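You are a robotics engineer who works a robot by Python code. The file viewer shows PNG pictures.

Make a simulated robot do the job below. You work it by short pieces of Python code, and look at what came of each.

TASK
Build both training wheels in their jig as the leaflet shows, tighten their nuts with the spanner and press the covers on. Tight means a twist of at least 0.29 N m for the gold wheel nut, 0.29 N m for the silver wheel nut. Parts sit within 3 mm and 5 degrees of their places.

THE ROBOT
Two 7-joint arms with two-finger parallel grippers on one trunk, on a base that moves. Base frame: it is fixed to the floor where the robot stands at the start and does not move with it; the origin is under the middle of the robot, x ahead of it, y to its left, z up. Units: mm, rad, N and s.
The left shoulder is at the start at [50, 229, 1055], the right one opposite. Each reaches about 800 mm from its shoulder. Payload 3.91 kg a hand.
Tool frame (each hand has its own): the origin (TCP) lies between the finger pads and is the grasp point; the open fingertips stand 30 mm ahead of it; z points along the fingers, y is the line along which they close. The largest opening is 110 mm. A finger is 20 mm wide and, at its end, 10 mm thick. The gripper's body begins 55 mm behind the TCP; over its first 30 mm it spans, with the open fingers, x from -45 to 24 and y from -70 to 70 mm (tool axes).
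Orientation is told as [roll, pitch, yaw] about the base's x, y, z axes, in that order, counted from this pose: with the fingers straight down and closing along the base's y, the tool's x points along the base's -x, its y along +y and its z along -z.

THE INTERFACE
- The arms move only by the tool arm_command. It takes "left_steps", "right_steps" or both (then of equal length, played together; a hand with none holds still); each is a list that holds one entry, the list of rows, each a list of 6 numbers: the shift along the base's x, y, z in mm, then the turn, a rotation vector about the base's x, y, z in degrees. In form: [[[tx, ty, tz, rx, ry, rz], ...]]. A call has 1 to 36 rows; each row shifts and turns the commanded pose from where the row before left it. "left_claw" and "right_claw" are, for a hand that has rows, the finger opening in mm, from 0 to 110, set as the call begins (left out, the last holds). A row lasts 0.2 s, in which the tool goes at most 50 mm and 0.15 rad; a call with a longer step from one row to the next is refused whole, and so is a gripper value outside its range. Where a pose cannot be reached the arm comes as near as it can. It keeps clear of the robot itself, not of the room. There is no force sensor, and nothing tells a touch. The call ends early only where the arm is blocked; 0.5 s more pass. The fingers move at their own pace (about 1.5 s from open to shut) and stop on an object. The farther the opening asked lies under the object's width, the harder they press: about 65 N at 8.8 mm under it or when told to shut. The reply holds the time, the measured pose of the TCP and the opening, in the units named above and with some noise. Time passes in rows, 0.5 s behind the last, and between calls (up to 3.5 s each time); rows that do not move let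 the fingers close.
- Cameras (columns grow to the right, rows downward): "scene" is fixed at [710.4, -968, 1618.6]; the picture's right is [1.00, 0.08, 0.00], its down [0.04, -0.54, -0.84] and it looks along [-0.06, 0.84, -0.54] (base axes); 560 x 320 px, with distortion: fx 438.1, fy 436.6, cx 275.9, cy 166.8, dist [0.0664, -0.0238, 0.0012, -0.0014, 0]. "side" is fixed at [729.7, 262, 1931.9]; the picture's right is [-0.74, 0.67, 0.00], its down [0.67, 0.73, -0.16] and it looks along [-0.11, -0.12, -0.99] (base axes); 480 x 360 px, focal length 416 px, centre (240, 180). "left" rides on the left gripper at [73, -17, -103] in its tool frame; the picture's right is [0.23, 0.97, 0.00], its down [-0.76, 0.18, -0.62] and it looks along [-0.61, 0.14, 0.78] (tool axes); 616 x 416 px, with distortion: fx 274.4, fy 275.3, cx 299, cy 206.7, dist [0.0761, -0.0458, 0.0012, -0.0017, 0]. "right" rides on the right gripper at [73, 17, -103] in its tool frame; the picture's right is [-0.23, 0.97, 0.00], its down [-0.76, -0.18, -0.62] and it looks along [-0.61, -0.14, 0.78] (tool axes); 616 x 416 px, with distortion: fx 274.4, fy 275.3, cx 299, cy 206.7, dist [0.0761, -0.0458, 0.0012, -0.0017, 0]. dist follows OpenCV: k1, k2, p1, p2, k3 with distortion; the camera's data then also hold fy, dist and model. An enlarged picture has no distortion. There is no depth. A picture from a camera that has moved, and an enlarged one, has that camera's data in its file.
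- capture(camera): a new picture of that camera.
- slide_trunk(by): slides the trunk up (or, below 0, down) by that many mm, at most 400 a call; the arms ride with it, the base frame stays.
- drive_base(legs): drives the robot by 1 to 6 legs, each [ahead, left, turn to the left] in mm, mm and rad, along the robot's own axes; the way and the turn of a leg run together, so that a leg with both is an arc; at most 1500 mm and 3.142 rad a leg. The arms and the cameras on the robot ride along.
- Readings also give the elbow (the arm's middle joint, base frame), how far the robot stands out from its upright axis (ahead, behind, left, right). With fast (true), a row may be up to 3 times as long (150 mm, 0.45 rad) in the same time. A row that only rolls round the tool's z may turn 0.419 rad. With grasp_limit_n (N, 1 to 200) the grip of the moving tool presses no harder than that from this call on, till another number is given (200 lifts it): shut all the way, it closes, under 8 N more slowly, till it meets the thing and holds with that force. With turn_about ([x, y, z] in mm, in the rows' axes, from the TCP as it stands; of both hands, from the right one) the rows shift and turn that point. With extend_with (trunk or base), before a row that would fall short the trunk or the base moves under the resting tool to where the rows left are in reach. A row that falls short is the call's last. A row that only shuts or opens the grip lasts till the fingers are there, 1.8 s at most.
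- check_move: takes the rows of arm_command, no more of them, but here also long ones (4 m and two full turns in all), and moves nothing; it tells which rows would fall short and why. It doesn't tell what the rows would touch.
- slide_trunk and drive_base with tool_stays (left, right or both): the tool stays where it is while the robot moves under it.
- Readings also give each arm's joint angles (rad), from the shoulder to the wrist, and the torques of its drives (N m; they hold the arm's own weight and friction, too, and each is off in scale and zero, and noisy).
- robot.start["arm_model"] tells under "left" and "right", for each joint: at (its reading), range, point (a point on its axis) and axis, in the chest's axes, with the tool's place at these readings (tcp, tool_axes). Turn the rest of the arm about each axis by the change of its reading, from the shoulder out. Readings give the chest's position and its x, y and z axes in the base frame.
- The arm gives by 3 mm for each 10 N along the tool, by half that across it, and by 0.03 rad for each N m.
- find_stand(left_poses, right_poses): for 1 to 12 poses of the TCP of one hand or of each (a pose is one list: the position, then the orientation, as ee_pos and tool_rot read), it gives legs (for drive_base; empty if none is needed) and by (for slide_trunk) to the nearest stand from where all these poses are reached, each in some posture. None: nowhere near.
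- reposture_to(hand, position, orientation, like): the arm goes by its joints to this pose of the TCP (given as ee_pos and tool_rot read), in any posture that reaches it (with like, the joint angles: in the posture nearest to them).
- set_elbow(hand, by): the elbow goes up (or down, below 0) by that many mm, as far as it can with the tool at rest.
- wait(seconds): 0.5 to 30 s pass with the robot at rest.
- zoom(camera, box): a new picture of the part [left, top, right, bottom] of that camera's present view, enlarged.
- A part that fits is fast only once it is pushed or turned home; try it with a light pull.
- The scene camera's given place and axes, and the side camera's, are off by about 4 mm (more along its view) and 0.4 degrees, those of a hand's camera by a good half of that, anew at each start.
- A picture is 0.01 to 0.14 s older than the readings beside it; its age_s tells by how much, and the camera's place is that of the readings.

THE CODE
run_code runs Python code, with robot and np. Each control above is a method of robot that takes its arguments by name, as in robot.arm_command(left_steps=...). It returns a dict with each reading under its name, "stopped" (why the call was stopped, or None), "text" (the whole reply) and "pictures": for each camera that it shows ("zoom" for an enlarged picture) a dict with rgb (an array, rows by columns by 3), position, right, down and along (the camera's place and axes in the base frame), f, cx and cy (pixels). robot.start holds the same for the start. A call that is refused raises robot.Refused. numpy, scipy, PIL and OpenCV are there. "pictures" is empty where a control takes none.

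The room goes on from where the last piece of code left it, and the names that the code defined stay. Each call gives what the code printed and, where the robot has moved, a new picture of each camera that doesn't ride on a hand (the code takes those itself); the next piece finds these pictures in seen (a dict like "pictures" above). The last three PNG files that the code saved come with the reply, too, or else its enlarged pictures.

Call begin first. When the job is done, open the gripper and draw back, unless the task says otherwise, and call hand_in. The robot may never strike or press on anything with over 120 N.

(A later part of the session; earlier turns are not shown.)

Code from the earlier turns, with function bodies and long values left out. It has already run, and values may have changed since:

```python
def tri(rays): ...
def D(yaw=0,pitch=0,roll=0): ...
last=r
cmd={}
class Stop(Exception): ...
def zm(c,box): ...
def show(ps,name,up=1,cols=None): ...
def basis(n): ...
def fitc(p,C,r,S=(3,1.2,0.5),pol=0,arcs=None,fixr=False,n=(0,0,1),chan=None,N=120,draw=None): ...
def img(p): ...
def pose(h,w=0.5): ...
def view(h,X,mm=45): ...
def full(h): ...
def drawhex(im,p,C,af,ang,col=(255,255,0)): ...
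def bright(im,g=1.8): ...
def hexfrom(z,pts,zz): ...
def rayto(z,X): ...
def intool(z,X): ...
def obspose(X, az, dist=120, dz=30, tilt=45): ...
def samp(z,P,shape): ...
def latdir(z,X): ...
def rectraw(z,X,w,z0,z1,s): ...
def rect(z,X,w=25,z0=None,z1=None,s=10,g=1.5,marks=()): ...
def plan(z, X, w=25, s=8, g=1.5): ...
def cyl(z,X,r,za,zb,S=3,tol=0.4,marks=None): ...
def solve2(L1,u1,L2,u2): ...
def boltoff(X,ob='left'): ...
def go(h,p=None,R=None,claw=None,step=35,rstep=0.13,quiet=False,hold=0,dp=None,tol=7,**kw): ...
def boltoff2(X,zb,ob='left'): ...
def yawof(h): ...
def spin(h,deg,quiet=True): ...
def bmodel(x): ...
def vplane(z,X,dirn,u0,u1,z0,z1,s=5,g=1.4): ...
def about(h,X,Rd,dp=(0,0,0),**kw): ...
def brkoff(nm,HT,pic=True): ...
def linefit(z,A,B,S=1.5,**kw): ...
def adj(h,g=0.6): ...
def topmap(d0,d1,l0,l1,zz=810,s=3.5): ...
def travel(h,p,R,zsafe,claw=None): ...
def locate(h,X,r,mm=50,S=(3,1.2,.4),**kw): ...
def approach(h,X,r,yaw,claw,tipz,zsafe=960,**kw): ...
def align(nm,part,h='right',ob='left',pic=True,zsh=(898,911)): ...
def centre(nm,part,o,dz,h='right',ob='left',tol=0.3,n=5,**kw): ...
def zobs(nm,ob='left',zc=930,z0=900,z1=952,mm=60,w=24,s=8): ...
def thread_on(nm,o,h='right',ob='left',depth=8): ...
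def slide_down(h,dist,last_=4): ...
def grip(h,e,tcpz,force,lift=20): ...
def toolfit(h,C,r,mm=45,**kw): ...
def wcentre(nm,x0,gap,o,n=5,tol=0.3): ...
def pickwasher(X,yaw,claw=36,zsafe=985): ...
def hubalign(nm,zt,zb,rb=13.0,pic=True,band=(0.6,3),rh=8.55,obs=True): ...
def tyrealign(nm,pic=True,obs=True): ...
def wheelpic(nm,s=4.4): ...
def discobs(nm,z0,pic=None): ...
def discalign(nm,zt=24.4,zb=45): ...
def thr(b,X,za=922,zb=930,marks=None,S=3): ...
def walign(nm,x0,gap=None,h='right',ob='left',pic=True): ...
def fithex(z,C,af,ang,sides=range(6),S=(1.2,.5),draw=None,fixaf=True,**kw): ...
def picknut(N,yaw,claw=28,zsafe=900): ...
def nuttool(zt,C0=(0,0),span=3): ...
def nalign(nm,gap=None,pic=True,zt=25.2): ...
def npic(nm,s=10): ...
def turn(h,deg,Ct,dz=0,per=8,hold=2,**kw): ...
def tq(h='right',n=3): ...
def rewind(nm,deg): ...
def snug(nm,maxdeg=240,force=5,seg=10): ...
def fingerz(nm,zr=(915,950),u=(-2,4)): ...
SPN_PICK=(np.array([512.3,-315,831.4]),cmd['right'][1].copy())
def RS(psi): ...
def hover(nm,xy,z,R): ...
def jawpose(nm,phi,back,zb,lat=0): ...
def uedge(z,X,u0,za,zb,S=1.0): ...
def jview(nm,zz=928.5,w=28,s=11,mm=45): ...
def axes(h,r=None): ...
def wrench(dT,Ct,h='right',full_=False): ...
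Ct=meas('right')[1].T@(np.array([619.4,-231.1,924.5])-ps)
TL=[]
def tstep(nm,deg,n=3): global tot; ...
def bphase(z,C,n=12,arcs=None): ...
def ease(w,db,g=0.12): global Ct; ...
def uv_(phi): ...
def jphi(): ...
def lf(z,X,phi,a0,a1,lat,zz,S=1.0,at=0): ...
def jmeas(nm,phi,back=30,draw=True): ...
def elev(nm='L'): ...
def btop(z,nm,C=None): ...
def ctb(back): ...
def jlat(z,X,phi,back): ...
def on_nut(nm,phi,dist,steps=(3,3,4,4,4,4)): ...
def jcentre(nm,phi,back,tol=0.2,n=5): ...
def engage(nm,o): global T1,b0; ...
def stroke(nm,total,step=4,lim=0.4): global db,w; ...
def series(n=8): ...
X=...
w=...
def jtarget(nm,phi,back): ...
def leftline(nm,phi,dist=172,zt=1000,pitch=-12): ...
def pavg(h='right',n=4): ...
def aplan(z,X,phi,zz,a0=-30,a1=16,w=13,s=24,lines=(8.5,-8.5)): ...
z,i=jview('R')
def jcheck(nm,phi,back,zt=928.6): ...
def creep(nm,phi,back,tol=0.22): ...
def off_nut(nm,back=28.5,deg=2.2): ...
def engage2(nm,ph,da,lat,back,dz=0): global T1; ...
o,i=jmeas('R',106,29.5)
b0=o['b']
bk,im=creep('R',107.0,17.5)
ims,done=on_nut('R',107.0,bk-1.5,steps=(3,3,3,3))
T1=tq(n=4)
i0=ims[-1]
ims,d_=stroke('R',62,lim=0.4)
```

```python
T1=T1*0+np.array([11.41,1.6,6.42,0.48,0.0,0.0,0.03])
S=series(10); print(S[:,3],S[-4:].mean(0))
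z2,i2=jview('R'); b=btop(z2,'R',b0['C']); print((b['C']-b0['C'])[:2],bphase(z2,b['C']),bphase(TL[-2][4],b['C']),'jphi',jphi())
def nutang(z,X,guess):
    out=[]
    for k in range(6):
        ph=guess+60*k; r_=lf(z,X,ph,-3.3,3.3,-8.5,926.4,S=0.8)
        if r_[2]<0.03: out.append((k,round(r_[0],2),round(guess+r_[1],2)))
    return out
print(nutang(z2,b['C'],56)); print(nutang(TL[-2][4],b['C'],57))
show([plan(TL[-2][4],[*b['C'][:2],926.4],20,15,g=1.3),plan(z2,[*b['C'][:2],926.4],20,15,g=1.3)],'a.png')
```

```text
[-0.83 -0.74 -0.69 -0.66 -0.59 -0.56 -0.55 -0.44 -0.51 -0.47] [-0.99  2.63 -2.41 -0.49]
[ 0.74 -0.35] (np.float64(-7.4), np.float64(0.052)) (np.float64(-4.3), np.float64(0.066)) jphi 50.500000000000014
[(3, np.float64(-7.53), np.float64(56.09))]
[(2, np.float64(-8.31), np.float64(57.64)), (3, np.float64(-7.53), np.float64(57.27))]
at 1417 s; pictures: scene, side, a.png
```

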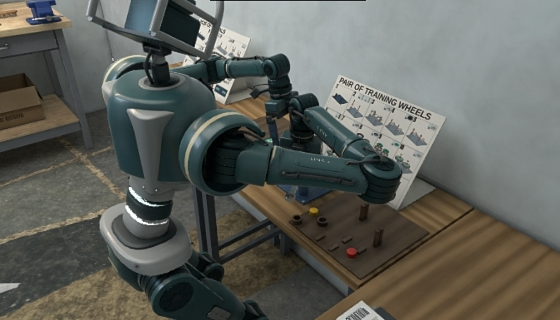

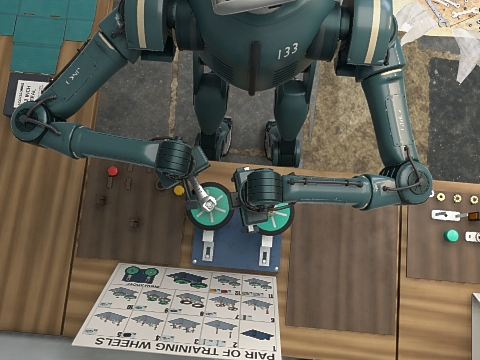

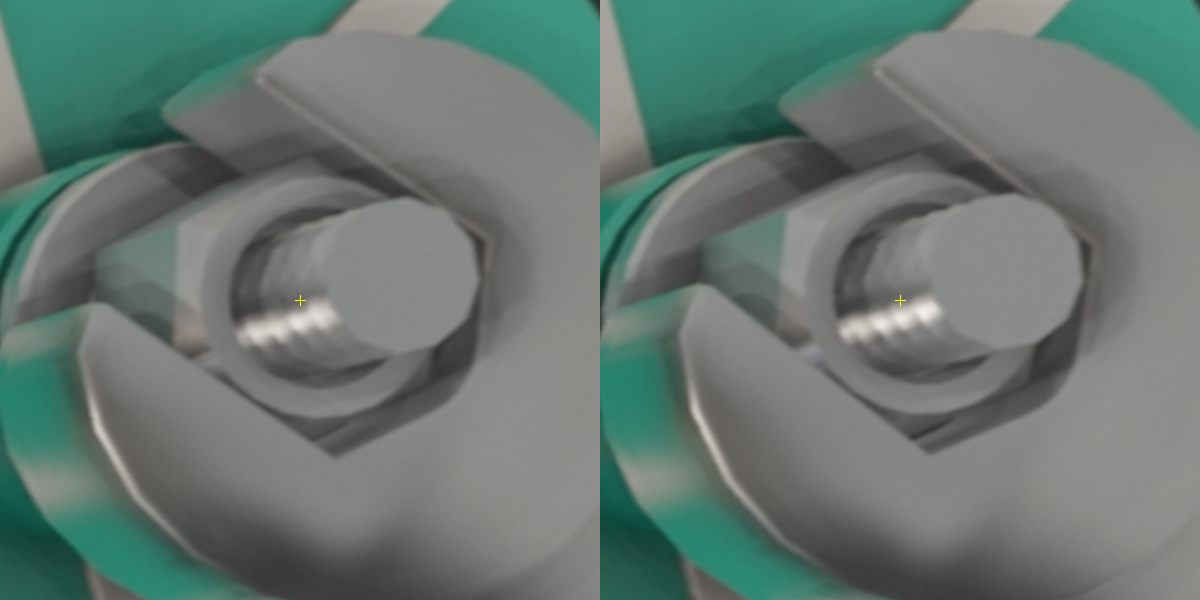

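```python
for k in range(4):
    turn('right',1.25,Ct,per=1,hold=1)
    w=wrench(tq(n=4)-T1,Ct); z,i=jview('R'); b=btop(z,'R',b0['C']); X=b['C']
    print(round(jphi(),2),w,(X-b0['C'])[:2],bphase(z,X)[0],nutang(z,X,56))
    if w[3]>0.1: break
show([plan(z,[*X[:2],926.4],20,18,g=1.3)],'a.png')
```

```text
51.75 [ 0.89  1.53 -3.59 -0.19] [0.4  0.08] -6.6 [(2, np.float64(-8.08), np.float64(55.28)), (3, np.float64(-7.54), np.float64(56.24))]
53.0 [ 1.66  0.8  -3.55  0.01] [0.43 0.26] -5.8 [(1, np.float64(-8.48), np.float64(56.32)), (2, np.float64(-8.09), np.float64(55.79)), (3, np.float64(-7.53), np.float64(56.09))]
54.25 [ 1.84  0.68 -2.99  0.01] [0.46 0.3 ] -5.4 [(1, np.float64(-8.46), np.float64(56.66)), (2, np.float64(-8.08), np.float64(56.03)), (3, np.float64(-7.53), np.float64(56.09))]
numpy/_core/fromnumeric.py:3860: RuntimeWarning: Mean of empty slice.
  return _methods._mean(a, axis=axis, dtype=dtype,
numpy/_core/_methods.py:144: RuntimeWarning: invalid value encountered in scalar divide
  ret = ret.dtype.type(ret / rcount)
Traceback (most recent call last):
  File "code176", line 5, in <module>
    print(round(jphi(),2),w,(X-b0['C'])[:2],bphase(z,X)[0],nutang(z,X,56))
                                                           ~~~~~~^^^^^^^^
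  File "code175", line 8, in nutang
    ph=guess+60*k; r_=lf(z,X,ph,-3.3,3.3,-8.5,926.4,S=0.8)
                      ~~^^^^^^^^^^^^^^^^^^^^^^^^^^^^^^^^^^
  File "code146", line 6, in lf
    o,an,rms=linefit(z,A,B,S=S); da=(an-phi+180)%360-180
             ~~~~~~~^^^^^^^^^^^
  File "code52", line 7, in linefit
    x=(X-A)@t;y=(X-A)@nn; s=least_squares(lambda q:q[0]+q[1]*x-y,[np.median(y),0],loss='cauchy',f_scale=0.05)
                            ~~~~~~~~~~~~~^^^^^^^^^^^^^^^^^^^^^^^^^^^^^^^^^^^^^^^^^^^^^^^^^^^^^^^^^^^^^^^^^^^^
ValueError: Initial guess is outside of provided bounds
at 1425 s; pictures: scene, side, 2857_zoom.png, 2863_zoom.png, 2869_zoom.png
```

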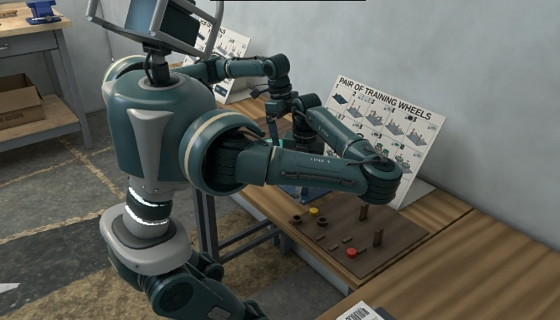

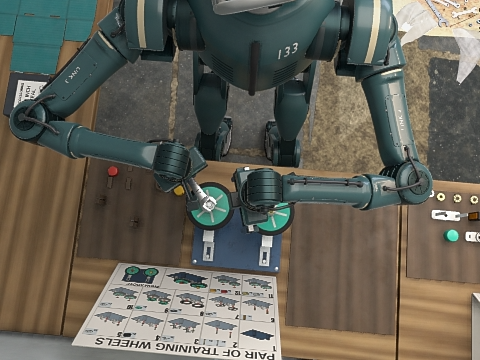

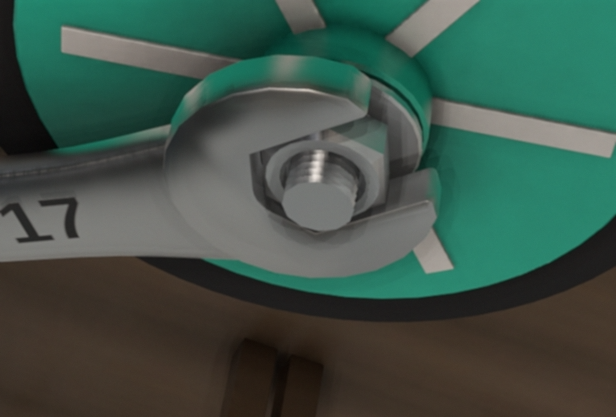

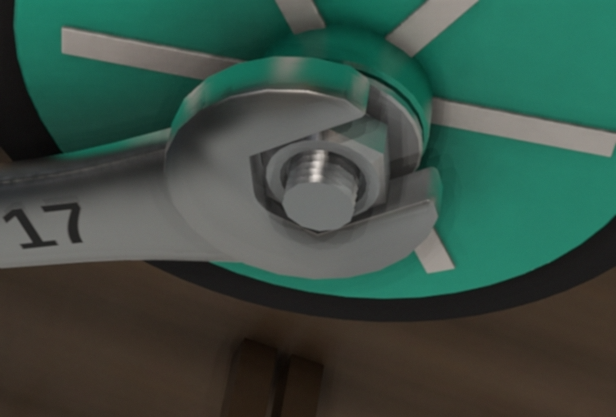

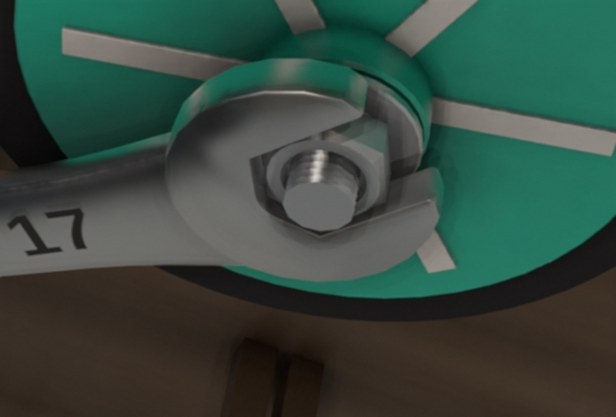

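```python
print(jphi(),w)
ims=off_nut('R',deg=0.4)
z,i=jview('R'); b=btop(z,'R',b0['C']); X=b['C']
def nutang(z,X,guess):
    out=[]
    for k in range(6):
        try:
            r_=lf(z,X,guess+60*k,-3.3,3.3,-8.5,926.4,S=0.8)
            if r_[2]<0.03: out.append((k,round(r_[0],2),round(guess+r_[1],2)))
        except Exception: pass
    return out
print(bphase(z,X),nutang(z,X,56)); show([ims[2],i],'a.png')
```

```text
55.500000000000014 [ 1.98  0.48 -2.56  0.03]
out [0.42 0.02] 0.92 [ 0.88  0.15 -3.27 -0.08]
out [0.43 0.13] 0.91 [ 0.58  0.89 -3.43  0.01]
out [0.42 0.11] 0.92 [ 1.24  0.9  -4.27 -0.05]
out [0.42 0.17] 0.92 [ 0.85  1.2  -3.5   0.02]
out [0.47 0.29] 0.88 [ 1.26  1.61 -4.21  0.04]
out [0.4  0.09] 0.91 [ 0.6   1.04 -4.23  0.02]
(np.float64(-4.0), np.float64(0.06)) [(0, np.float64(-9.25), np.float64(64.56)), (1, np.float64(-8.49), np.float64(59.42)), (2, np.float64(-8.09), np.float64(57.34)), (3, np.float64(-8.15), np.float64(57.51)), (5, np.float64(-10.08), np.float64(41.34))]
at 1431 s; pictures: scene, side, a.png
```

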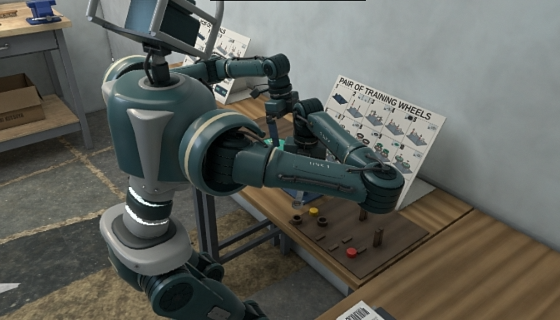

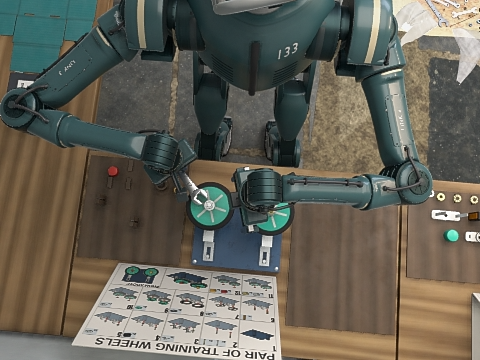

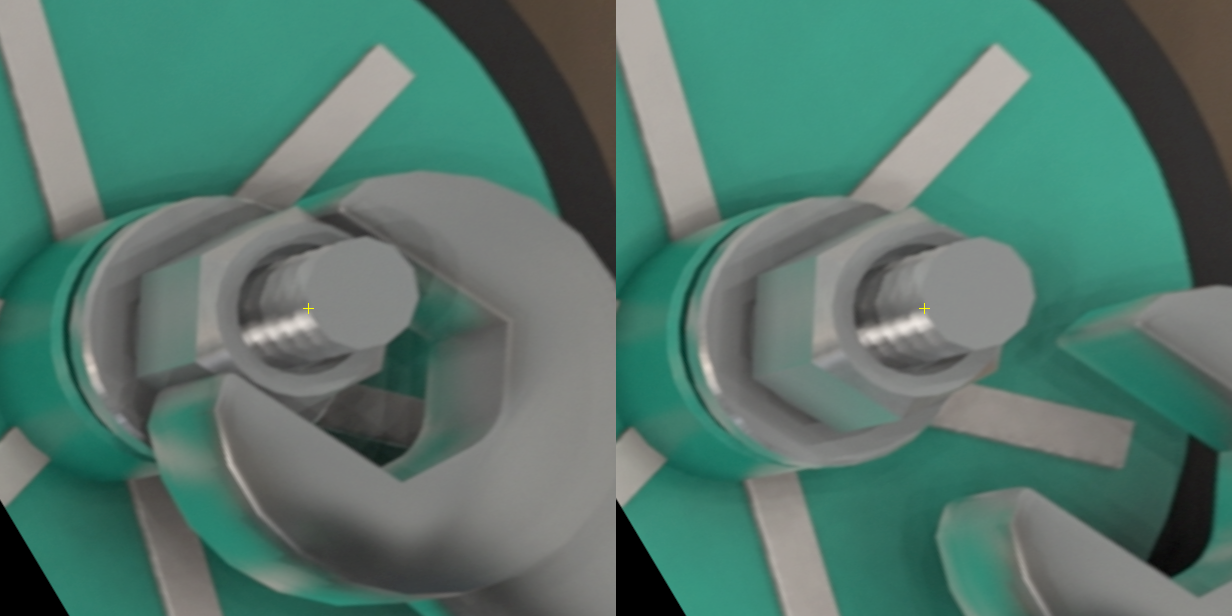

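```python
go('right',dp=[0,0,25],step=10,quiet=True)
go('left',[650,-130,1010],D(-90,-25),step=25,quiet=True)
go('left',[600,-70,990],D(-90,-45),step=25,quiet=True)
go('right',[545,-370,1010],step=20,hold=1,quiet=True)
spin('right',55-yawof('right'),quiet=False)
go('right',[512.3,-315,1010],step=15,hold=1,quiet=True)
spin('right',84-yawof('right'),quiet=False)
go('right',[512.3,-315,1010],SPN_PICK[1],hold=2)
show([topmap(470,760,-700,-140,zz=905,s=2.2)],'a.png')
```

```text
right t=1439.3 pos [ 547.73 -370.11 1011.5 ] ypr [55.2  -0.46  2.12] err [ 2.73 -0.11  1.5 ] rerr [0.16 0.08 0.21] w 17.0 q [1.51, 0.525, -1.314, 2.14, -1.466, 1.761, -2.477] 
right t=1441.6 pos [ 515.67 -314.41 1011.9 ] ypr [84.25 -1.26  1.95] err [3.37 0.59 1.9 ] rerr [0.02 0.41 0.27] w 17.0 q [1.541, 0.332, -1.372, 2.122, -1.47, 1.714, -2.806] 
right t=1442.3 pos [ 515.69 -314.98 1011.5 ] ypr [86.2  -0.17 -1.6 ] err [3.39 0.02 1.5 ] rerr [0.05 0.39 0.35] w 17.0 q [1.562, 0.314, -1.389, 2.145, -1.508, 1.731, -2.806]
at 1442 s; pictures: scene, side, a.png
```

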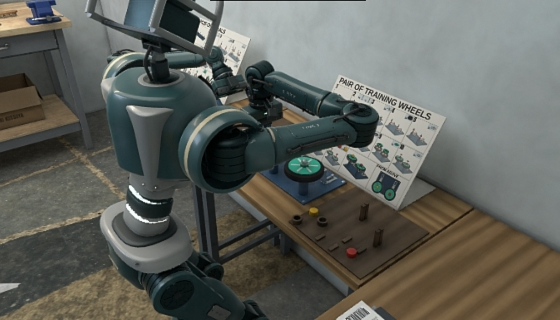

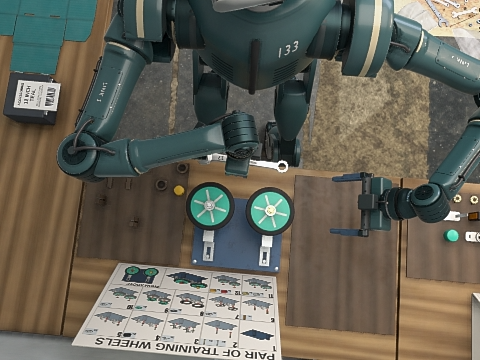

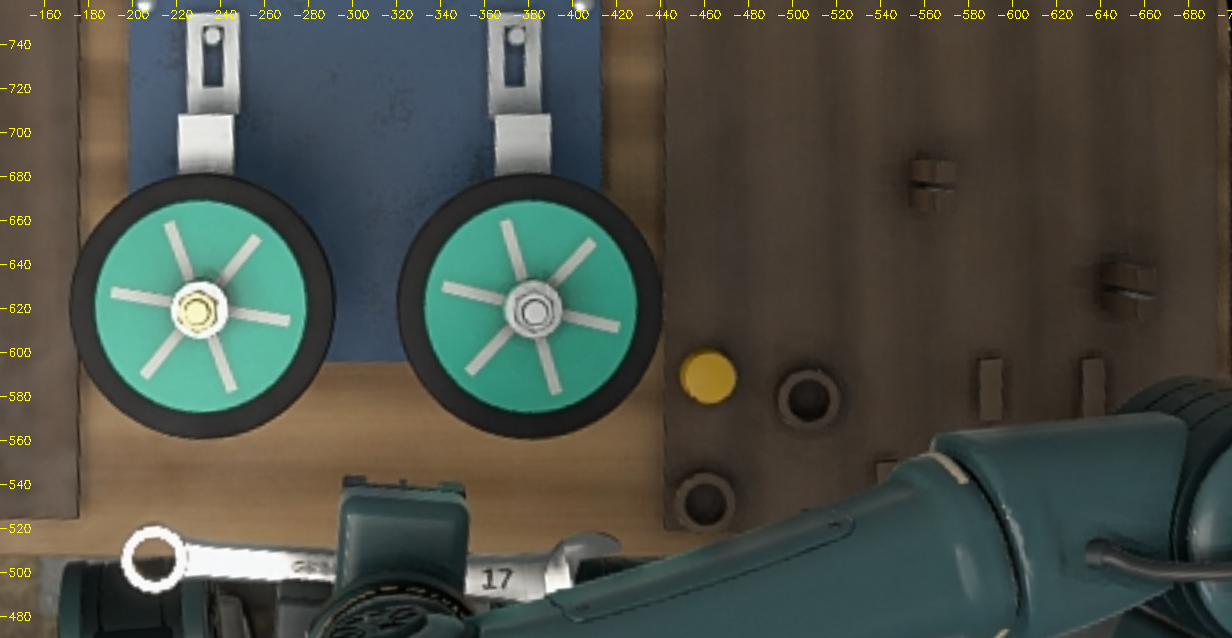

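```python
cmd['right']=(pavg(),cmd['right'][1]); print(cmd['right'][0])
go('right',[512.3,-315,960],step=15,hold=1,quiet=True); adj('right')
go('right',[512.3,-315,900],step=12,hold=1); adj('right')
go('left',[545,-90,980],D(-90,-50),step=20,quiet=True); go('left',[545,-110,905],step=20,hold=1,quiet=True)
go('right',[512.3,-315,843.4],step=8,hold=2); ps=pavg(); print(ps); cmd['right']=(ps,cmd['right'][1])
z2=view('left',[514,-270,818],70)
show([bright(img(z2),1.3),full('right')],'a.png')
```

```text
[ 515.54 -314.84 1011.5 ]
right t=1447.0 pos [ 514.26 -316.38  900.2 ] ypr [86.2  -0.23 -1.55] err [ 1.96 -1.38  0.2 ] rerr [0.12 0.44 0.35] w 17.0 q [1.382, 0.335, -1.609, 2.147, -1.801, 1.588, -2.826] 
right t=1451.5 pos [ 511.71 -314.58  844.5 ] ypr [86.2  -0.23 -1.55] err [-0.59  0.42  1.1 ] rerr [0.12 0.44 0.35] w 17.0 q [1.292, 0.328, -1.721, 2.091, -1.946, 1.504, -2.843] 
[ 511.7  -314.63  844.2 ]
at 1454 s; pictures: scene, side, a.png
```

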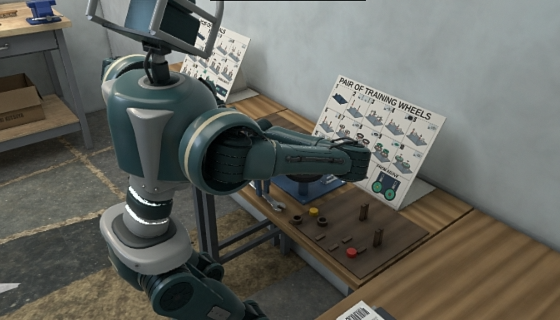

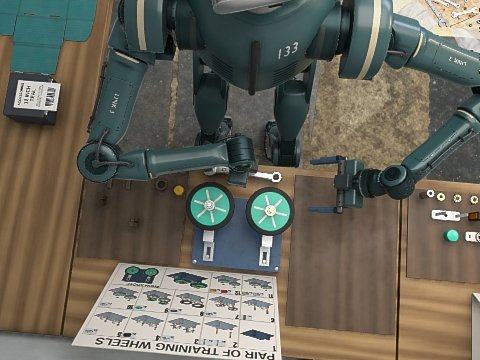

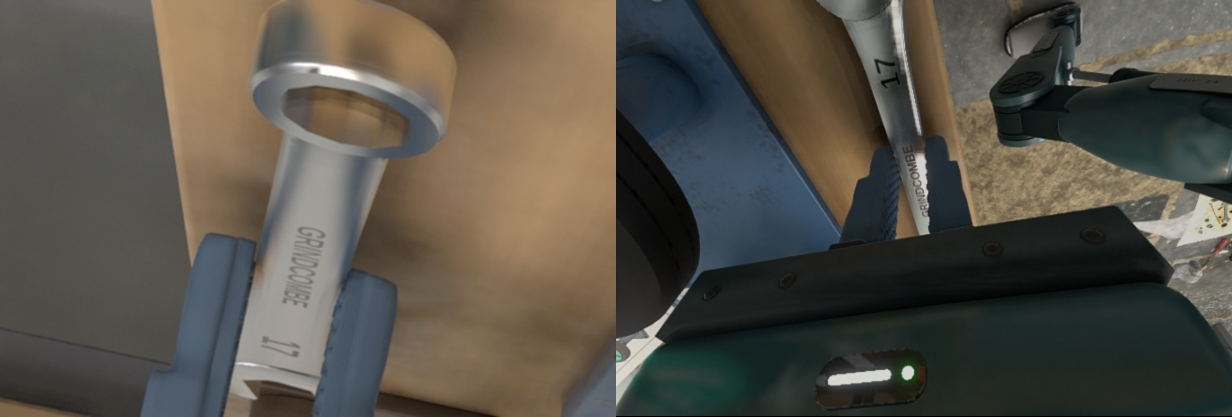

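```python
go('right',[512.6,-315,835],step=4,hold=1,quiet=True)
go('right',[512.6,-315,831.6],step=1.5,hold=2); print(pavg(n=2), last['right_joint torques'])
go('right',claw=24,hold=4,quiet=True); go('right',claw=32,hold=3)
go('right',dp=[0,0,25],step=5,hold=1,quiet=True)
z2=view('left',[514,-270,806],70); f2=full('right')
go('right',[512.3,-315,990],step=15,hold=1)
go('left',[545,-80,990],step=25,quiet=True)
show([bright(img(z2),1.3),f2],'a.png')
```

```text
right t=1455.5 pos [ 510.92 -315.88  832.6 ] ypr [86.2  -0.52 -2.01] err [-1.68 -0.88  1.  ] rerr [ 0.37 -0.04  0.35] w 17.0 q [1.274, 0.328, -1.744, 2.08, -1.984, 1.484, -2.843] 
[ 510.92 -315.88  832.6 ] [8.84, 0.64, 3.54, 1.56, 0.3, 0.36, -0.01]
right t=1459.1 pos [ 513.36 -315.    831.2 ] ypr [86.2  -0.   -1.72] err [ 0.76 -0.   -0.4 ] rerr [-0.13  0.29  0.35] w 31.8 q [1.272, 0.323, -1.747, 2.073, -1.979, 1.487, -2.845] 
right t=1463.0 pos [ 511.92 -314.5   989.6 ] ypr [86.2  -0.   -1.72] err [-0.38  0.5  -0.4 ] rerr [-0.13  0.29  0.35] w 31.9 q [1.543, 0.314, -1.433, 2.161, -1.552, 1.703, -2.794]
at 1465 s; pictures: scene, side, a.png
```

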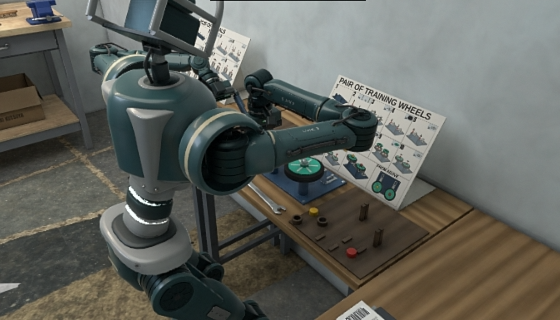

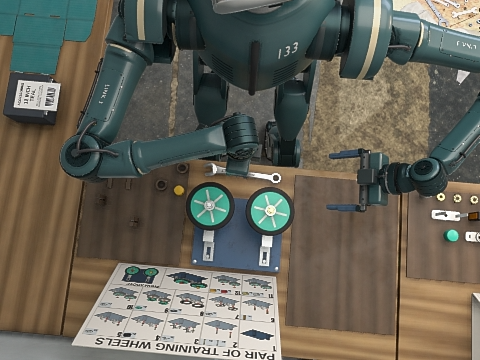

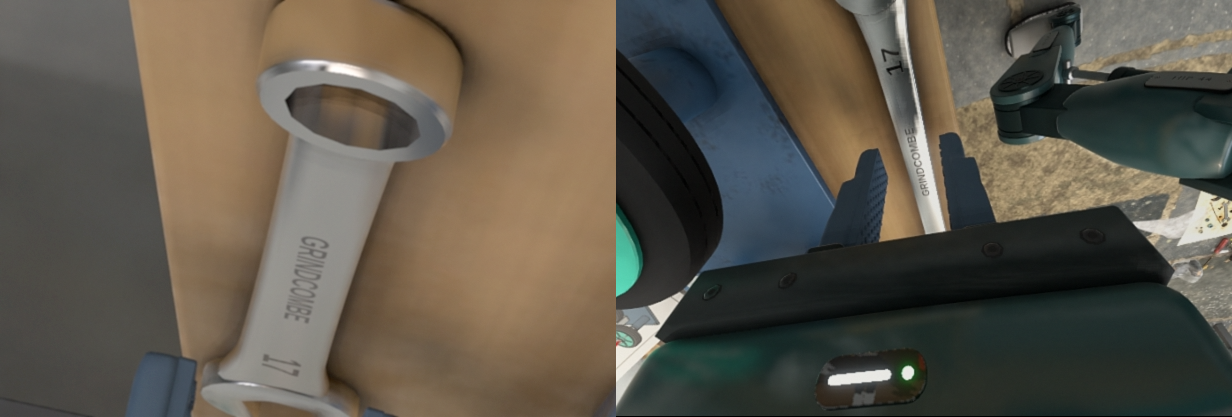

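```python
go('right',[512.3,-315,1000],quiet=True)
spin('right',-86,quiet=True); go('right',[560,-380,1000],D(0),step=20,hold=2)
go('left',[590,-90,1010],D(-90,-55),step=25,hold=2,quiet=True)
zp=view('left',[540,-380,1050],200)
prof=vplane(zp,[560,-363,1000],[1,0,0],-120,70,960,1160,s=4)
sc=zm('scene',[340,160,420,214]); 
show([prof],'a.png'); show([bright(img(sc),1.1)],'b.png')
```

```text
right t=1468.4 pos [ 559.19 -380.1   999.1 ] ypr [ 0.49 -0.17  0.34] err [-0.81 -0.1  -0.9 ] rerr [ 0.34 -0.17  0.49] w 31.9 q [1.546, 0.564, -1.398, 2.136, -1.503, 1.712, -1.569] 
at 1469 s; pictures: scene, side, a.png, b.png
```

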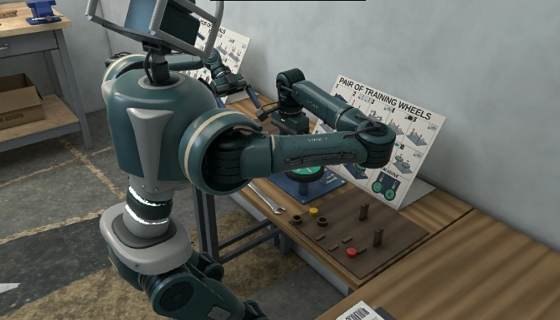

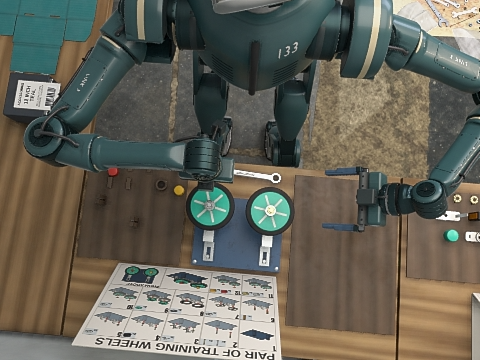

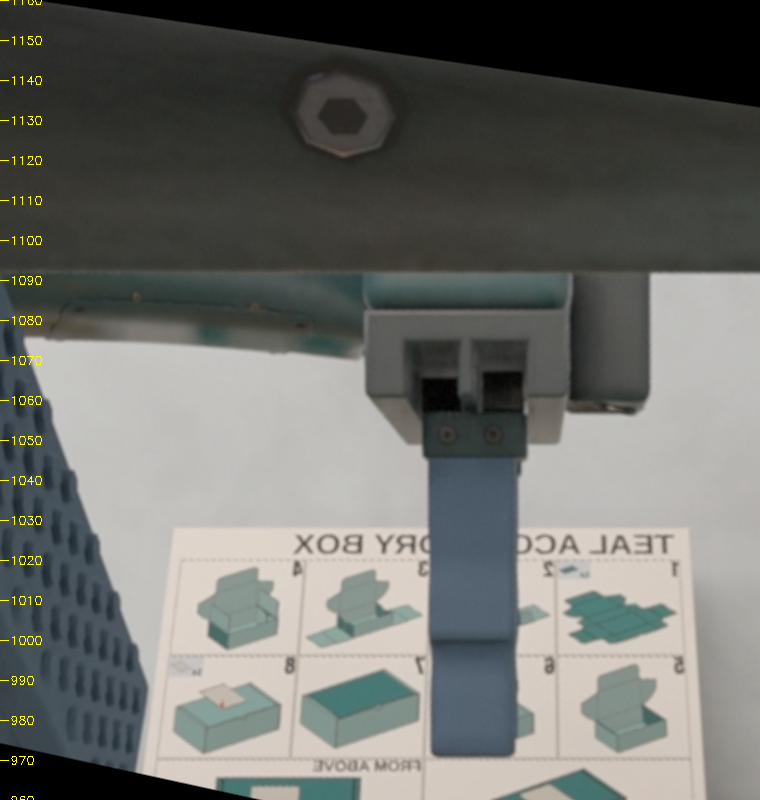

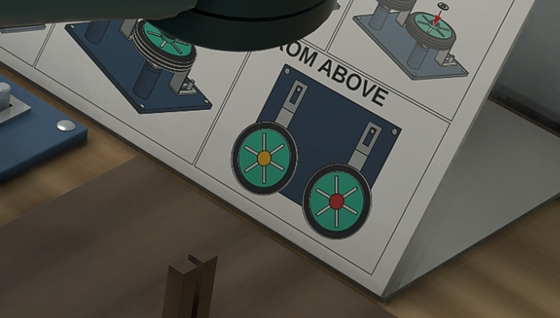

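```python
go('left',[660,-70,990],D(-90,-45),step=25,quiet=True)
spin('right',-97,quiet=True)
go('right',[577,-477,1000],D(-97),claw=44,step=20,hold=1,quiet=True); adj('right')
go('right',[577,-477,915],step=15,hold=2); adj('right')
Y=np.array([577,-477,819.])
f,z,im=locate('right',Y,14,mm=55); print(f); zY1=z
show([full('right'),im,rect(z,f['C'],22,795,835,s=10),plan(z,f['C'],22,9)],'a.png')
```

```text
right t=1475.2 pos [ 577.83 -477.13  914.7 ] ypr [-96.8   -0.06   0.11] err [ 0.83 -0.13 -0.3 ] rerr [-0.07 -0.11  0.2 ] w 44.0 q [1.405, 0.899, -1.532, 2.19, -1.71, 1.559, -0.155] 
{'C': array([ 577.9 , -476.08,  819.  ]), 'r': 12.052863808107668, 'inl': np.float64(0.76), 'rms': 0.041}
at 1475 s; pictures: scene, side, a.png
```

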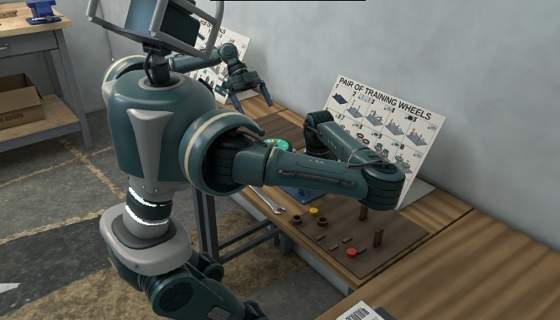

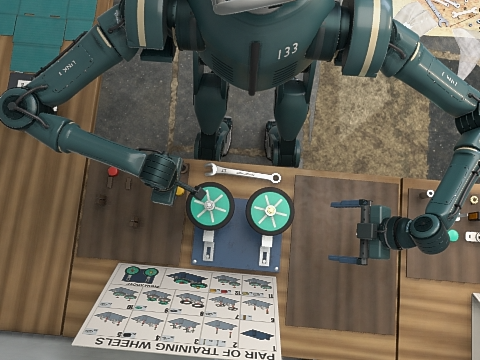

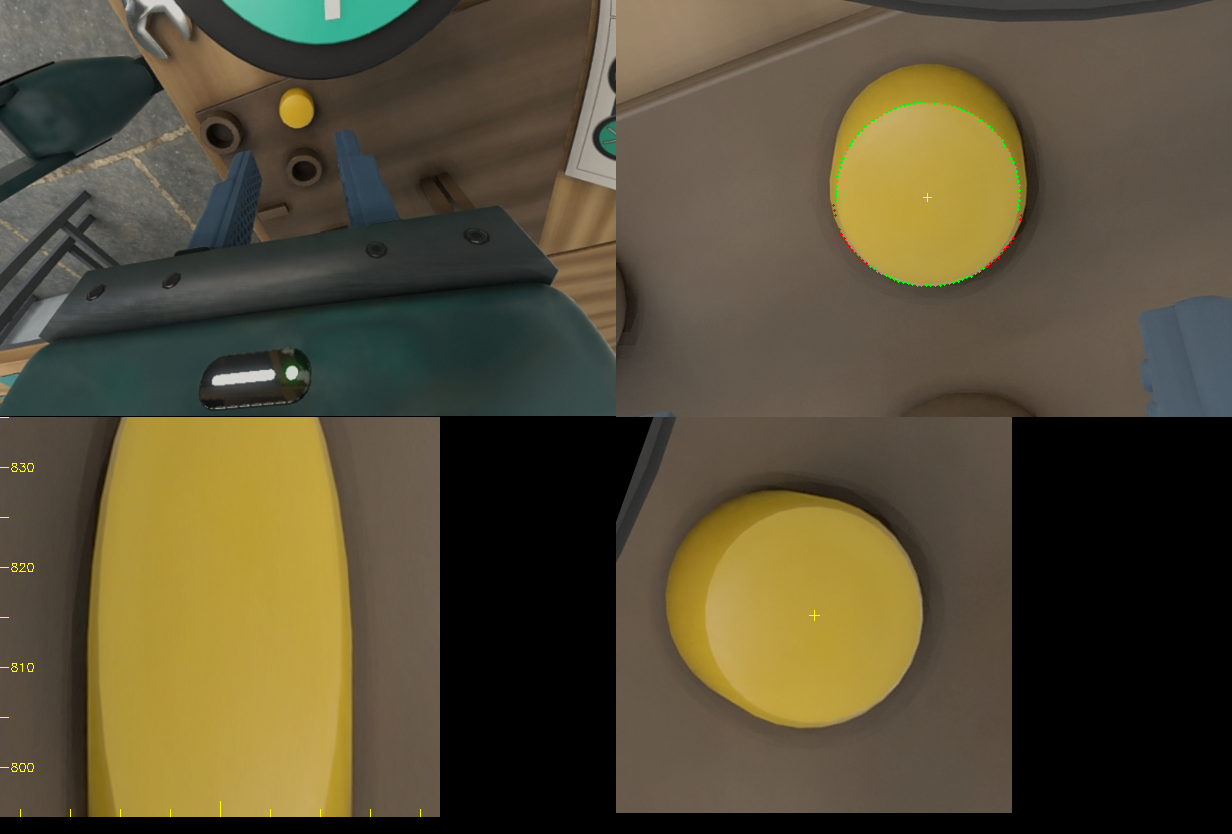

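```python
e=f['C']-z['tool'][0]; fY1=f
go('right',[cmd['right'][0][0]+e[0],cmd['right'][0][1]+e[1],860],step=10,hold=2); adj('right')
f,z,im=locate('right',f['C'],12.05,mm=50,S=(2,1,.4)); print(f); zY2=z; fY2=f
print(tri([rayto(zY1,fY1['C']),rayto(zY2,fY2['C'])]))
fb=fitc(z,[f['C'][0],f['C'][1],806],13.3,S=(2.5,1,.4),arcs=[(10,140)],draw=im); print(fb)
show([full('right'),im],'a.png')
```

```text
right t=1476.9 pos [ 578.18 -475.28  859.  ] ypr [-96.8   -0.06   0.11] err [ 0.45  0.78 -1.  ] rerr [-0.07 -0.11  0.2 ] w 44.0 q [1.295, 0.876, -1.6, 2.14, -1.854, 1.466, -0.164] 
{'C': array([ 577.98, -475.85,  819.  ]), 'r': 12.68502120171246, 'inl': np.float64(0.52), 'rms': 0.05}
(array([ 577.67, -476.66,  817.3 ]), [0.0, 0.0])
None
at 1477 s; pictures: scene, side, a.png
```

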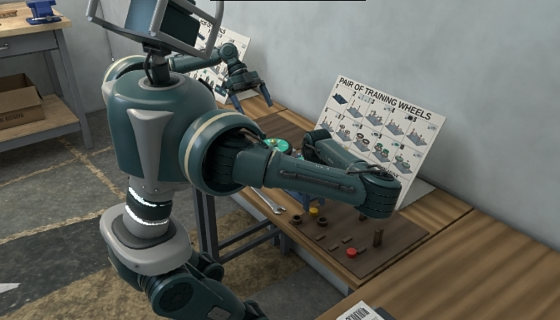

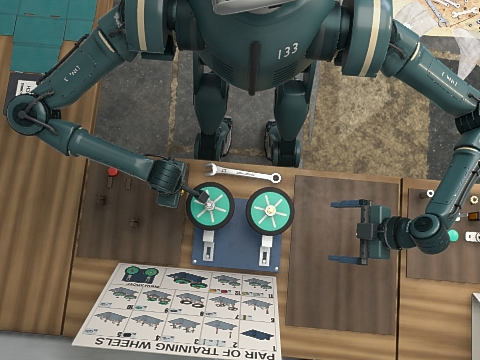

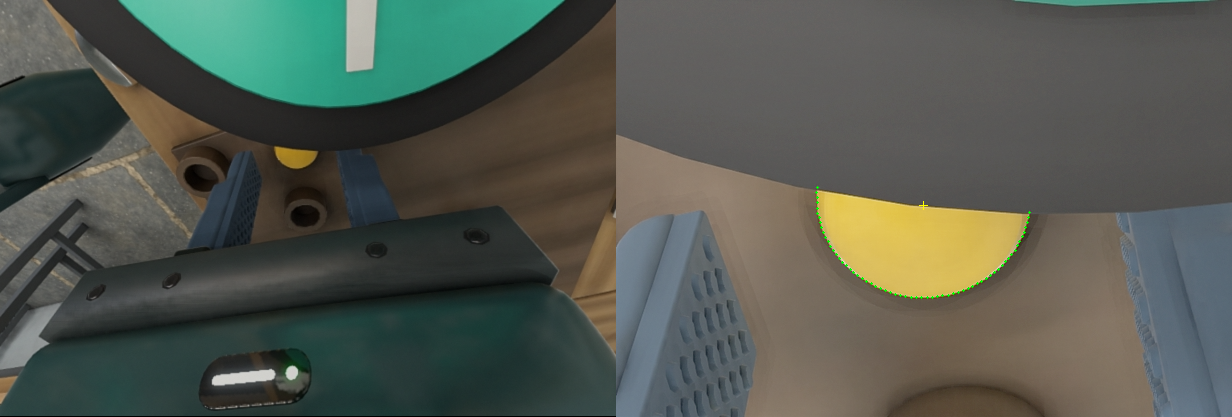

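```python
def coverfit(z,C,dirn):
    im=bright(img(z),1.4); u_,v_,n_=basis((0,0,1)); a=np.degrees(np.arctan2(uv_(dirn)[0]@v_,uv_(dirn)[0]@u_))
    fb=fitc(z,[C[0],C[1],806],13.3,S=(2.5,1,.4),arcs=[(a-75,a+75)],draw=im); print('bottom',fb)
    for zt in (818,820,822,824):
        o_,d_=rayto(z,C); print(zt,(o_+d_*(zt-o_[2])/d_[2])[:2])
    return fb,im
fb,im=coverfit(zY1,fY1['C'],70); show([im],'a.png',up=1.5)
```

```text
bottom {'C': array([ 577.92, -475.91,  806.  ]), 'r': 12.909643876595673, 'inl': np.float64(1.0), 'rms': 0.028}
818 [ 577.77 -476.42]
820 [ 578.03 -475.74]
822 [ 578.29 -475.06]
824 [ 578.56 -474.39]
at 1477 s; pictures: a.png
```

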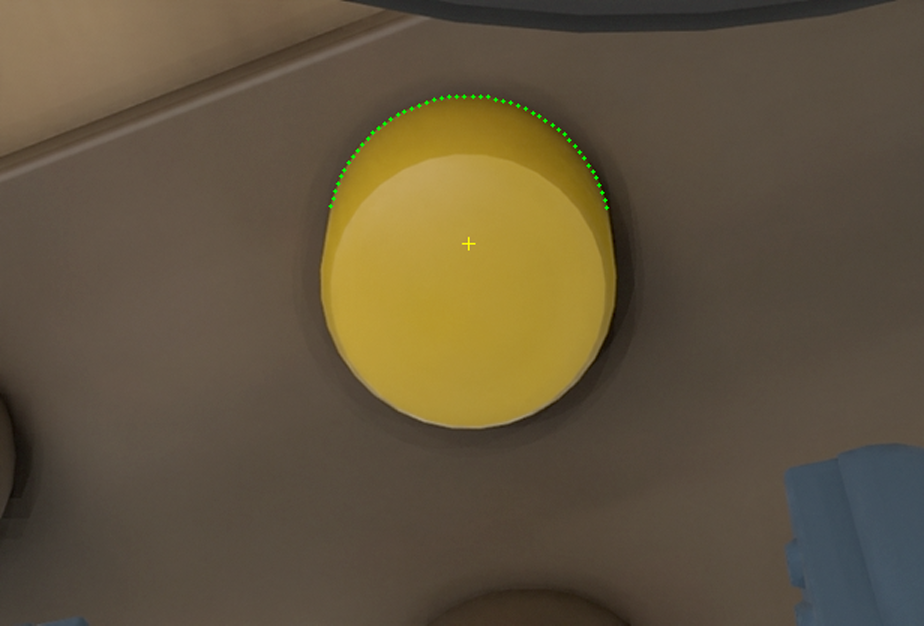

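```python
e=np.array([577.95,-475.9,0])-zY2['tool'][0]; print(e)
go('right',dp=[e[0],e[1],839.8-pose('right')[0][2]],step=5,hold=2); pg=pavg(n=3); print(pg)
go('right',claw=0,hold=3,grasp_limit_n=35)
go('right',dp=[0,0,15],step=5,hold=1,quiet=True)
go('right',[578,-476,990],step=18,hold=1)
fC,zc,imc=toolfit('right',[0,0,20.2],12.05,mm=45,S=(2.5,1,.4)); print(fC)
show([full('right'),imc],'a.png')
```

```text
[  -0.14   -0.47 -859.2 ]
right t=1478.2 pos [ 578.95 -475.17  838.6 ] ypr [-96.8   -0.06   0.11] err [ 1.09  0.88 -1.4 ] rerr [-0.07 -0.11  0.2 ] w 44.0 q [1.257, 0.869, -1.621, 2.115, -1.899, 1.433, -0.171] 
[ 578.93 -475.1   838.87]
right t=1481.5 pos [ 578.95 -475.17  838.9 ] ypr [-96.86  -0.06   0.11] err [ 1.09  0.88 -1.1 ] rerr [-0.07 -0.11  0.14] w 24.1 q [1.257, 0.869, -1.621, 2.117, -1.899, 1.433, -0.169] 
right t=1485.0 pos [ 576.49 -475.35  991.2 ] ypr [-96.86  -0.06   0.11] err [-1.51  0.65  1.2 ] rerr [-0.07 -0.11  0.14] w 24.1 q [1.539, 0.892, -1.422, 2.194, -1.517, 1.684, -0.143] 
{'C': array([-0.42,  0.01, 20.2 ]), 'r': 11.864177284793715, 'inl': np.float64(0.87), 'rms': 0.041}
at 1485 s; pictures: scene, side, a.png
```

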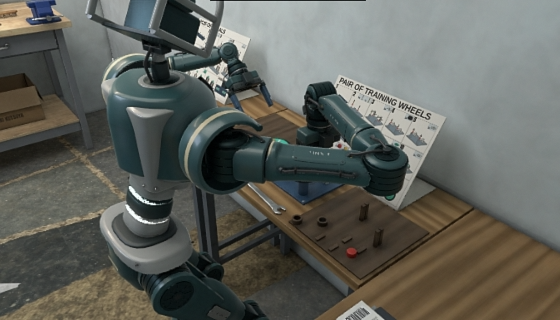

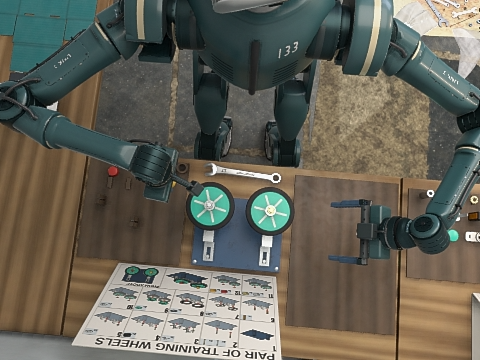

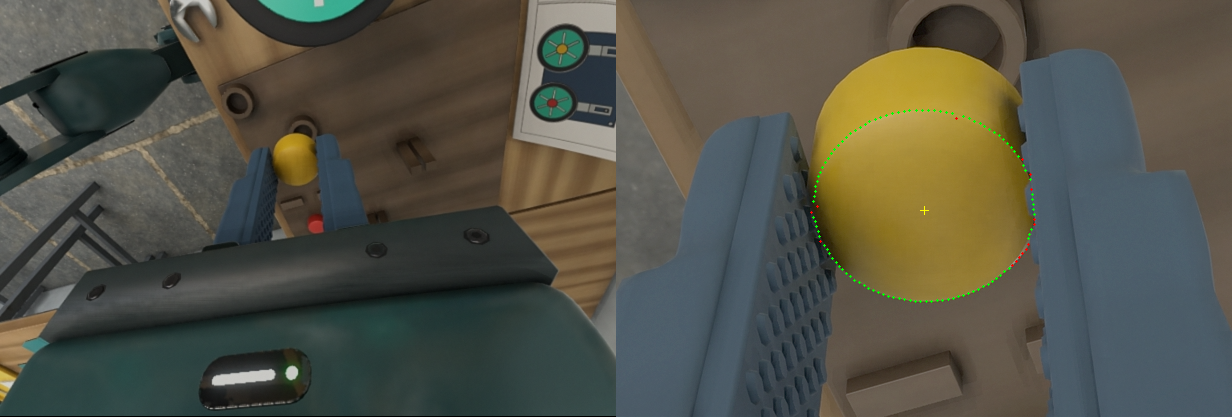

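```python
go('right',[600,-330,1010],D(-90),step=25,hold=1,quiet=True)
go('right',[600,-290,1010],D(-90,40),step=20,hold=2)
go('left',[620,-110,985],D(-90,-60),step=20,hold=2,quiet=True)
p_,R_=pose('right'); Cb=p_+R_@np.array([0,0,33.5])
zu=view('left',Cb,45)
show([full('left'),bright(img(zu),1.4)],'a.png')
```

```text
right t=1488.5 pos [ 599.19 -291.09 1010.6 ] ypr [-89.81  39.88   0.63] err [-0.81 -1.09  0.6 ] rerr [-0.12 -0.48 -0.22] w 24.1 q [1.299, 0.621, -1.232, 2.054, -1.566, 1.14, -0.197]
at 1490 s; pictures: scene, side, a.png
```

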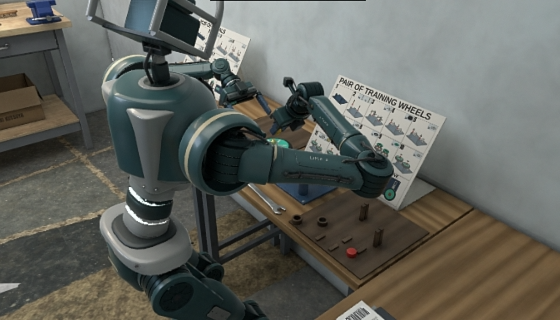

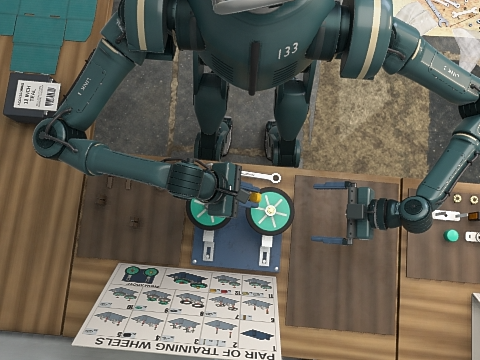

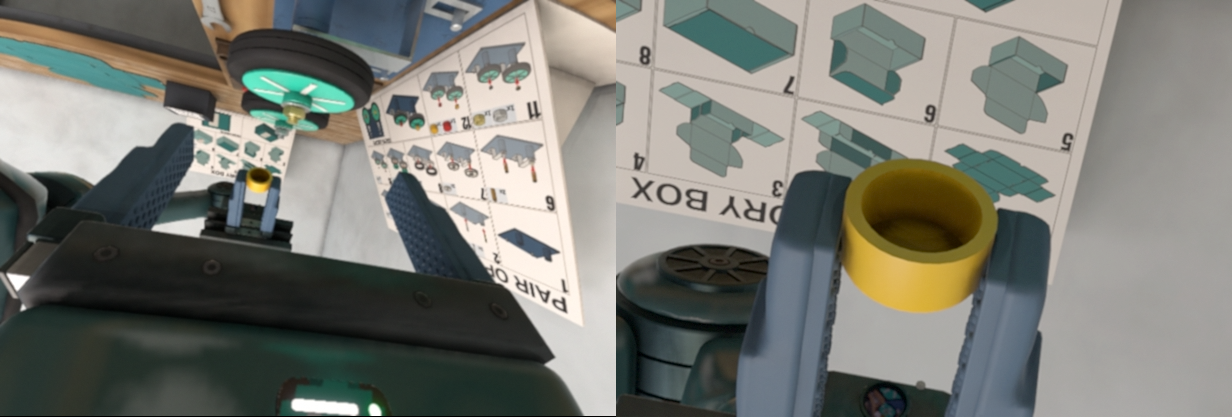

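```python
go('left',[637.5,-100,985],D(-90,-45),step=20,quiet=True)
go('right',[600,-290,1015],D(-90),step=20,hold=1,quiet=True)
go('right',[620,-231,997],step=15,hold=2); adj('right')
go('left',[637.5,-110,945],D(-90,-45),step=20,hold=2,quiet=True)
zs=view('left',[620,-231,950],75)
f,z,im=locate('right',[620,-231.1,932.9],4.9,mm=45,S=(2.5,1,.4)); print(f,intool(z,f['C']))
fn=fitc(z,[*f['C'][:2],927.9],7.9,S=(1,.5),draw=im); print(fn)
u_,v_,n_=basis((0,0,1)); print(u_,v_)
for zb in (32,33,34,35):
    a=np.degrees(np.arctan2(np.array([1,.2,0])@v_,np.array([1,.2,0])@u_))
    fb,_,imb=toolfit('right',[-0.5,0,zb],12.95,mm=45,S=(2,1,.4),arcs=[(a-55,a+45)]); print(zb,fb)
show([rect(zs,[620,-231,950],25,912,985,s=10,g=1.3),im],'a.png'); print(pavg(n=2))
```

```text
right t=1493.8 pos [ 620.35 -231.89  997.6 ] ypr [-89.81   0.23   0.34] err [ 0.35 -0.89  0.6 ] rerr [ 0.23 -0.34  0.19] w 24.1 q [1.606, 0.063, -1.473, 1.557, -1.541, 1.667, -0.07] 
{'C': array([ 620.2 , -229.93,  932.9 ]), 'r': 4.949436053657039, 'inl': np.float64(0.47), 'rms': 0.076} [ 1.56 -0.23 64.63]
{'C': array([ 619.5 , -230.67,  927.9 ]), 'r': 8.294317923134539, 'inl': np.float64(0.27), 'rms': 0.074}
[1. 0. 0.] [0. 1. 0.]
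32 {'C': array([ 0.17,  0.15, 32.  ]), 'r': 12.823228122889795, 'inl': np.float64(1.0), 'rms': 0.018}
33 {'C': array([-0.36,  0.02, 33.  ]), 'r': 12.92792296353389, 'inl': np.float64(1.0), 'rms': 0.019}
34 {'C': array([-0.87, -0.11, 34.  ]), 'r': 13.014030547421413, 'inl': np.float64(1.0), 'rms': 0.019}
35 {'C': array([-1.39, -0.24, 35.  ]), 'r': 13.11079451004571, 'inl': np.float64(1.0), 'rms': 0.021}
[ 620.34 -231.75  997.7 ]
at 1496 s; pictures: scene, side, a.png
```

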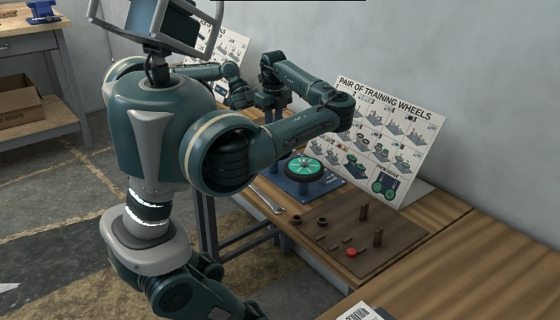

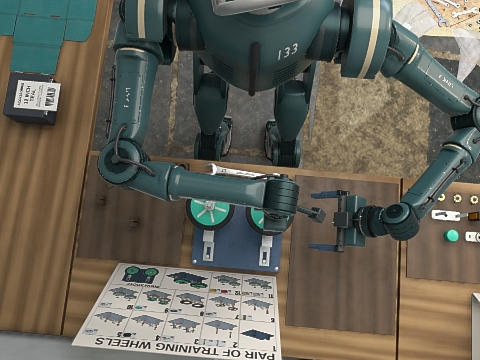

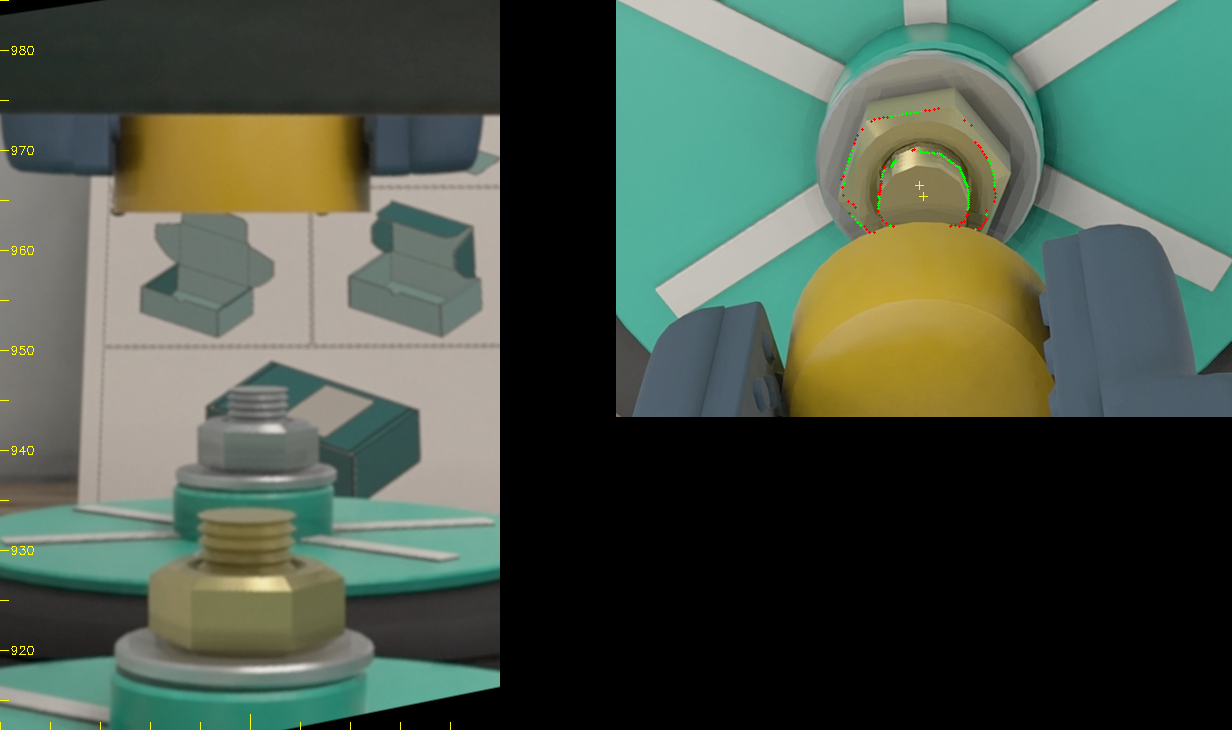

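```python
im=bright(img(z),1.4)
fn=fitc(z,[619.9,-231.4,927.8],7.9,S=(.8,.4),fixr=True,arcs=[(-20,180)],draw=im); print(fn)
fi=fitc(z,[619.9,-231.4,927.8],5.6,S=(.7,.4),arcs=[(-10,170)],draw=im); print(fi)
hx=fithex(z,[619.9,-231.4,925.9],17,57,sides=[5,0,1],S=(.8,.4),draw=im); print(hx)
fw=fitc(z,[620,-231.3,919.8],12.5,S=(1,.5),arcs=[(0,160)],draw=im); print(fw)
p_,R_=z['tool']; print('cover rim at',p_+R_@[-0.72,-0.07,33.7])
show([im],'a.png',up=1.6)
```

```text
{'C': array([ 619.88, -231.38,  927.8 ]), 'r': 7.9, 'inl': np.float64(0.97), 'rms': 0.038}
{'C': array([ 620.22, -230.81,  927.8 ]), 'r': 4.955602924511479, 'inl': np.float64(0.77), 'rms': 0.053}
{'C': array([ 619.36, -231.68,  925.9 ]), 'ang': np.float64(57.28), 'af': np.float64(17.0), 'inl': 0.78}
{'C': array([ 620.28, -231.5 ,  919.8 ]), 'r': 12.822785411655417, 'inl': np.float64(0.79), 'rms': 0.029}
cover rim at [ 620.29 -232.28  963.83]
at 1496 s; pictures: a.png
```

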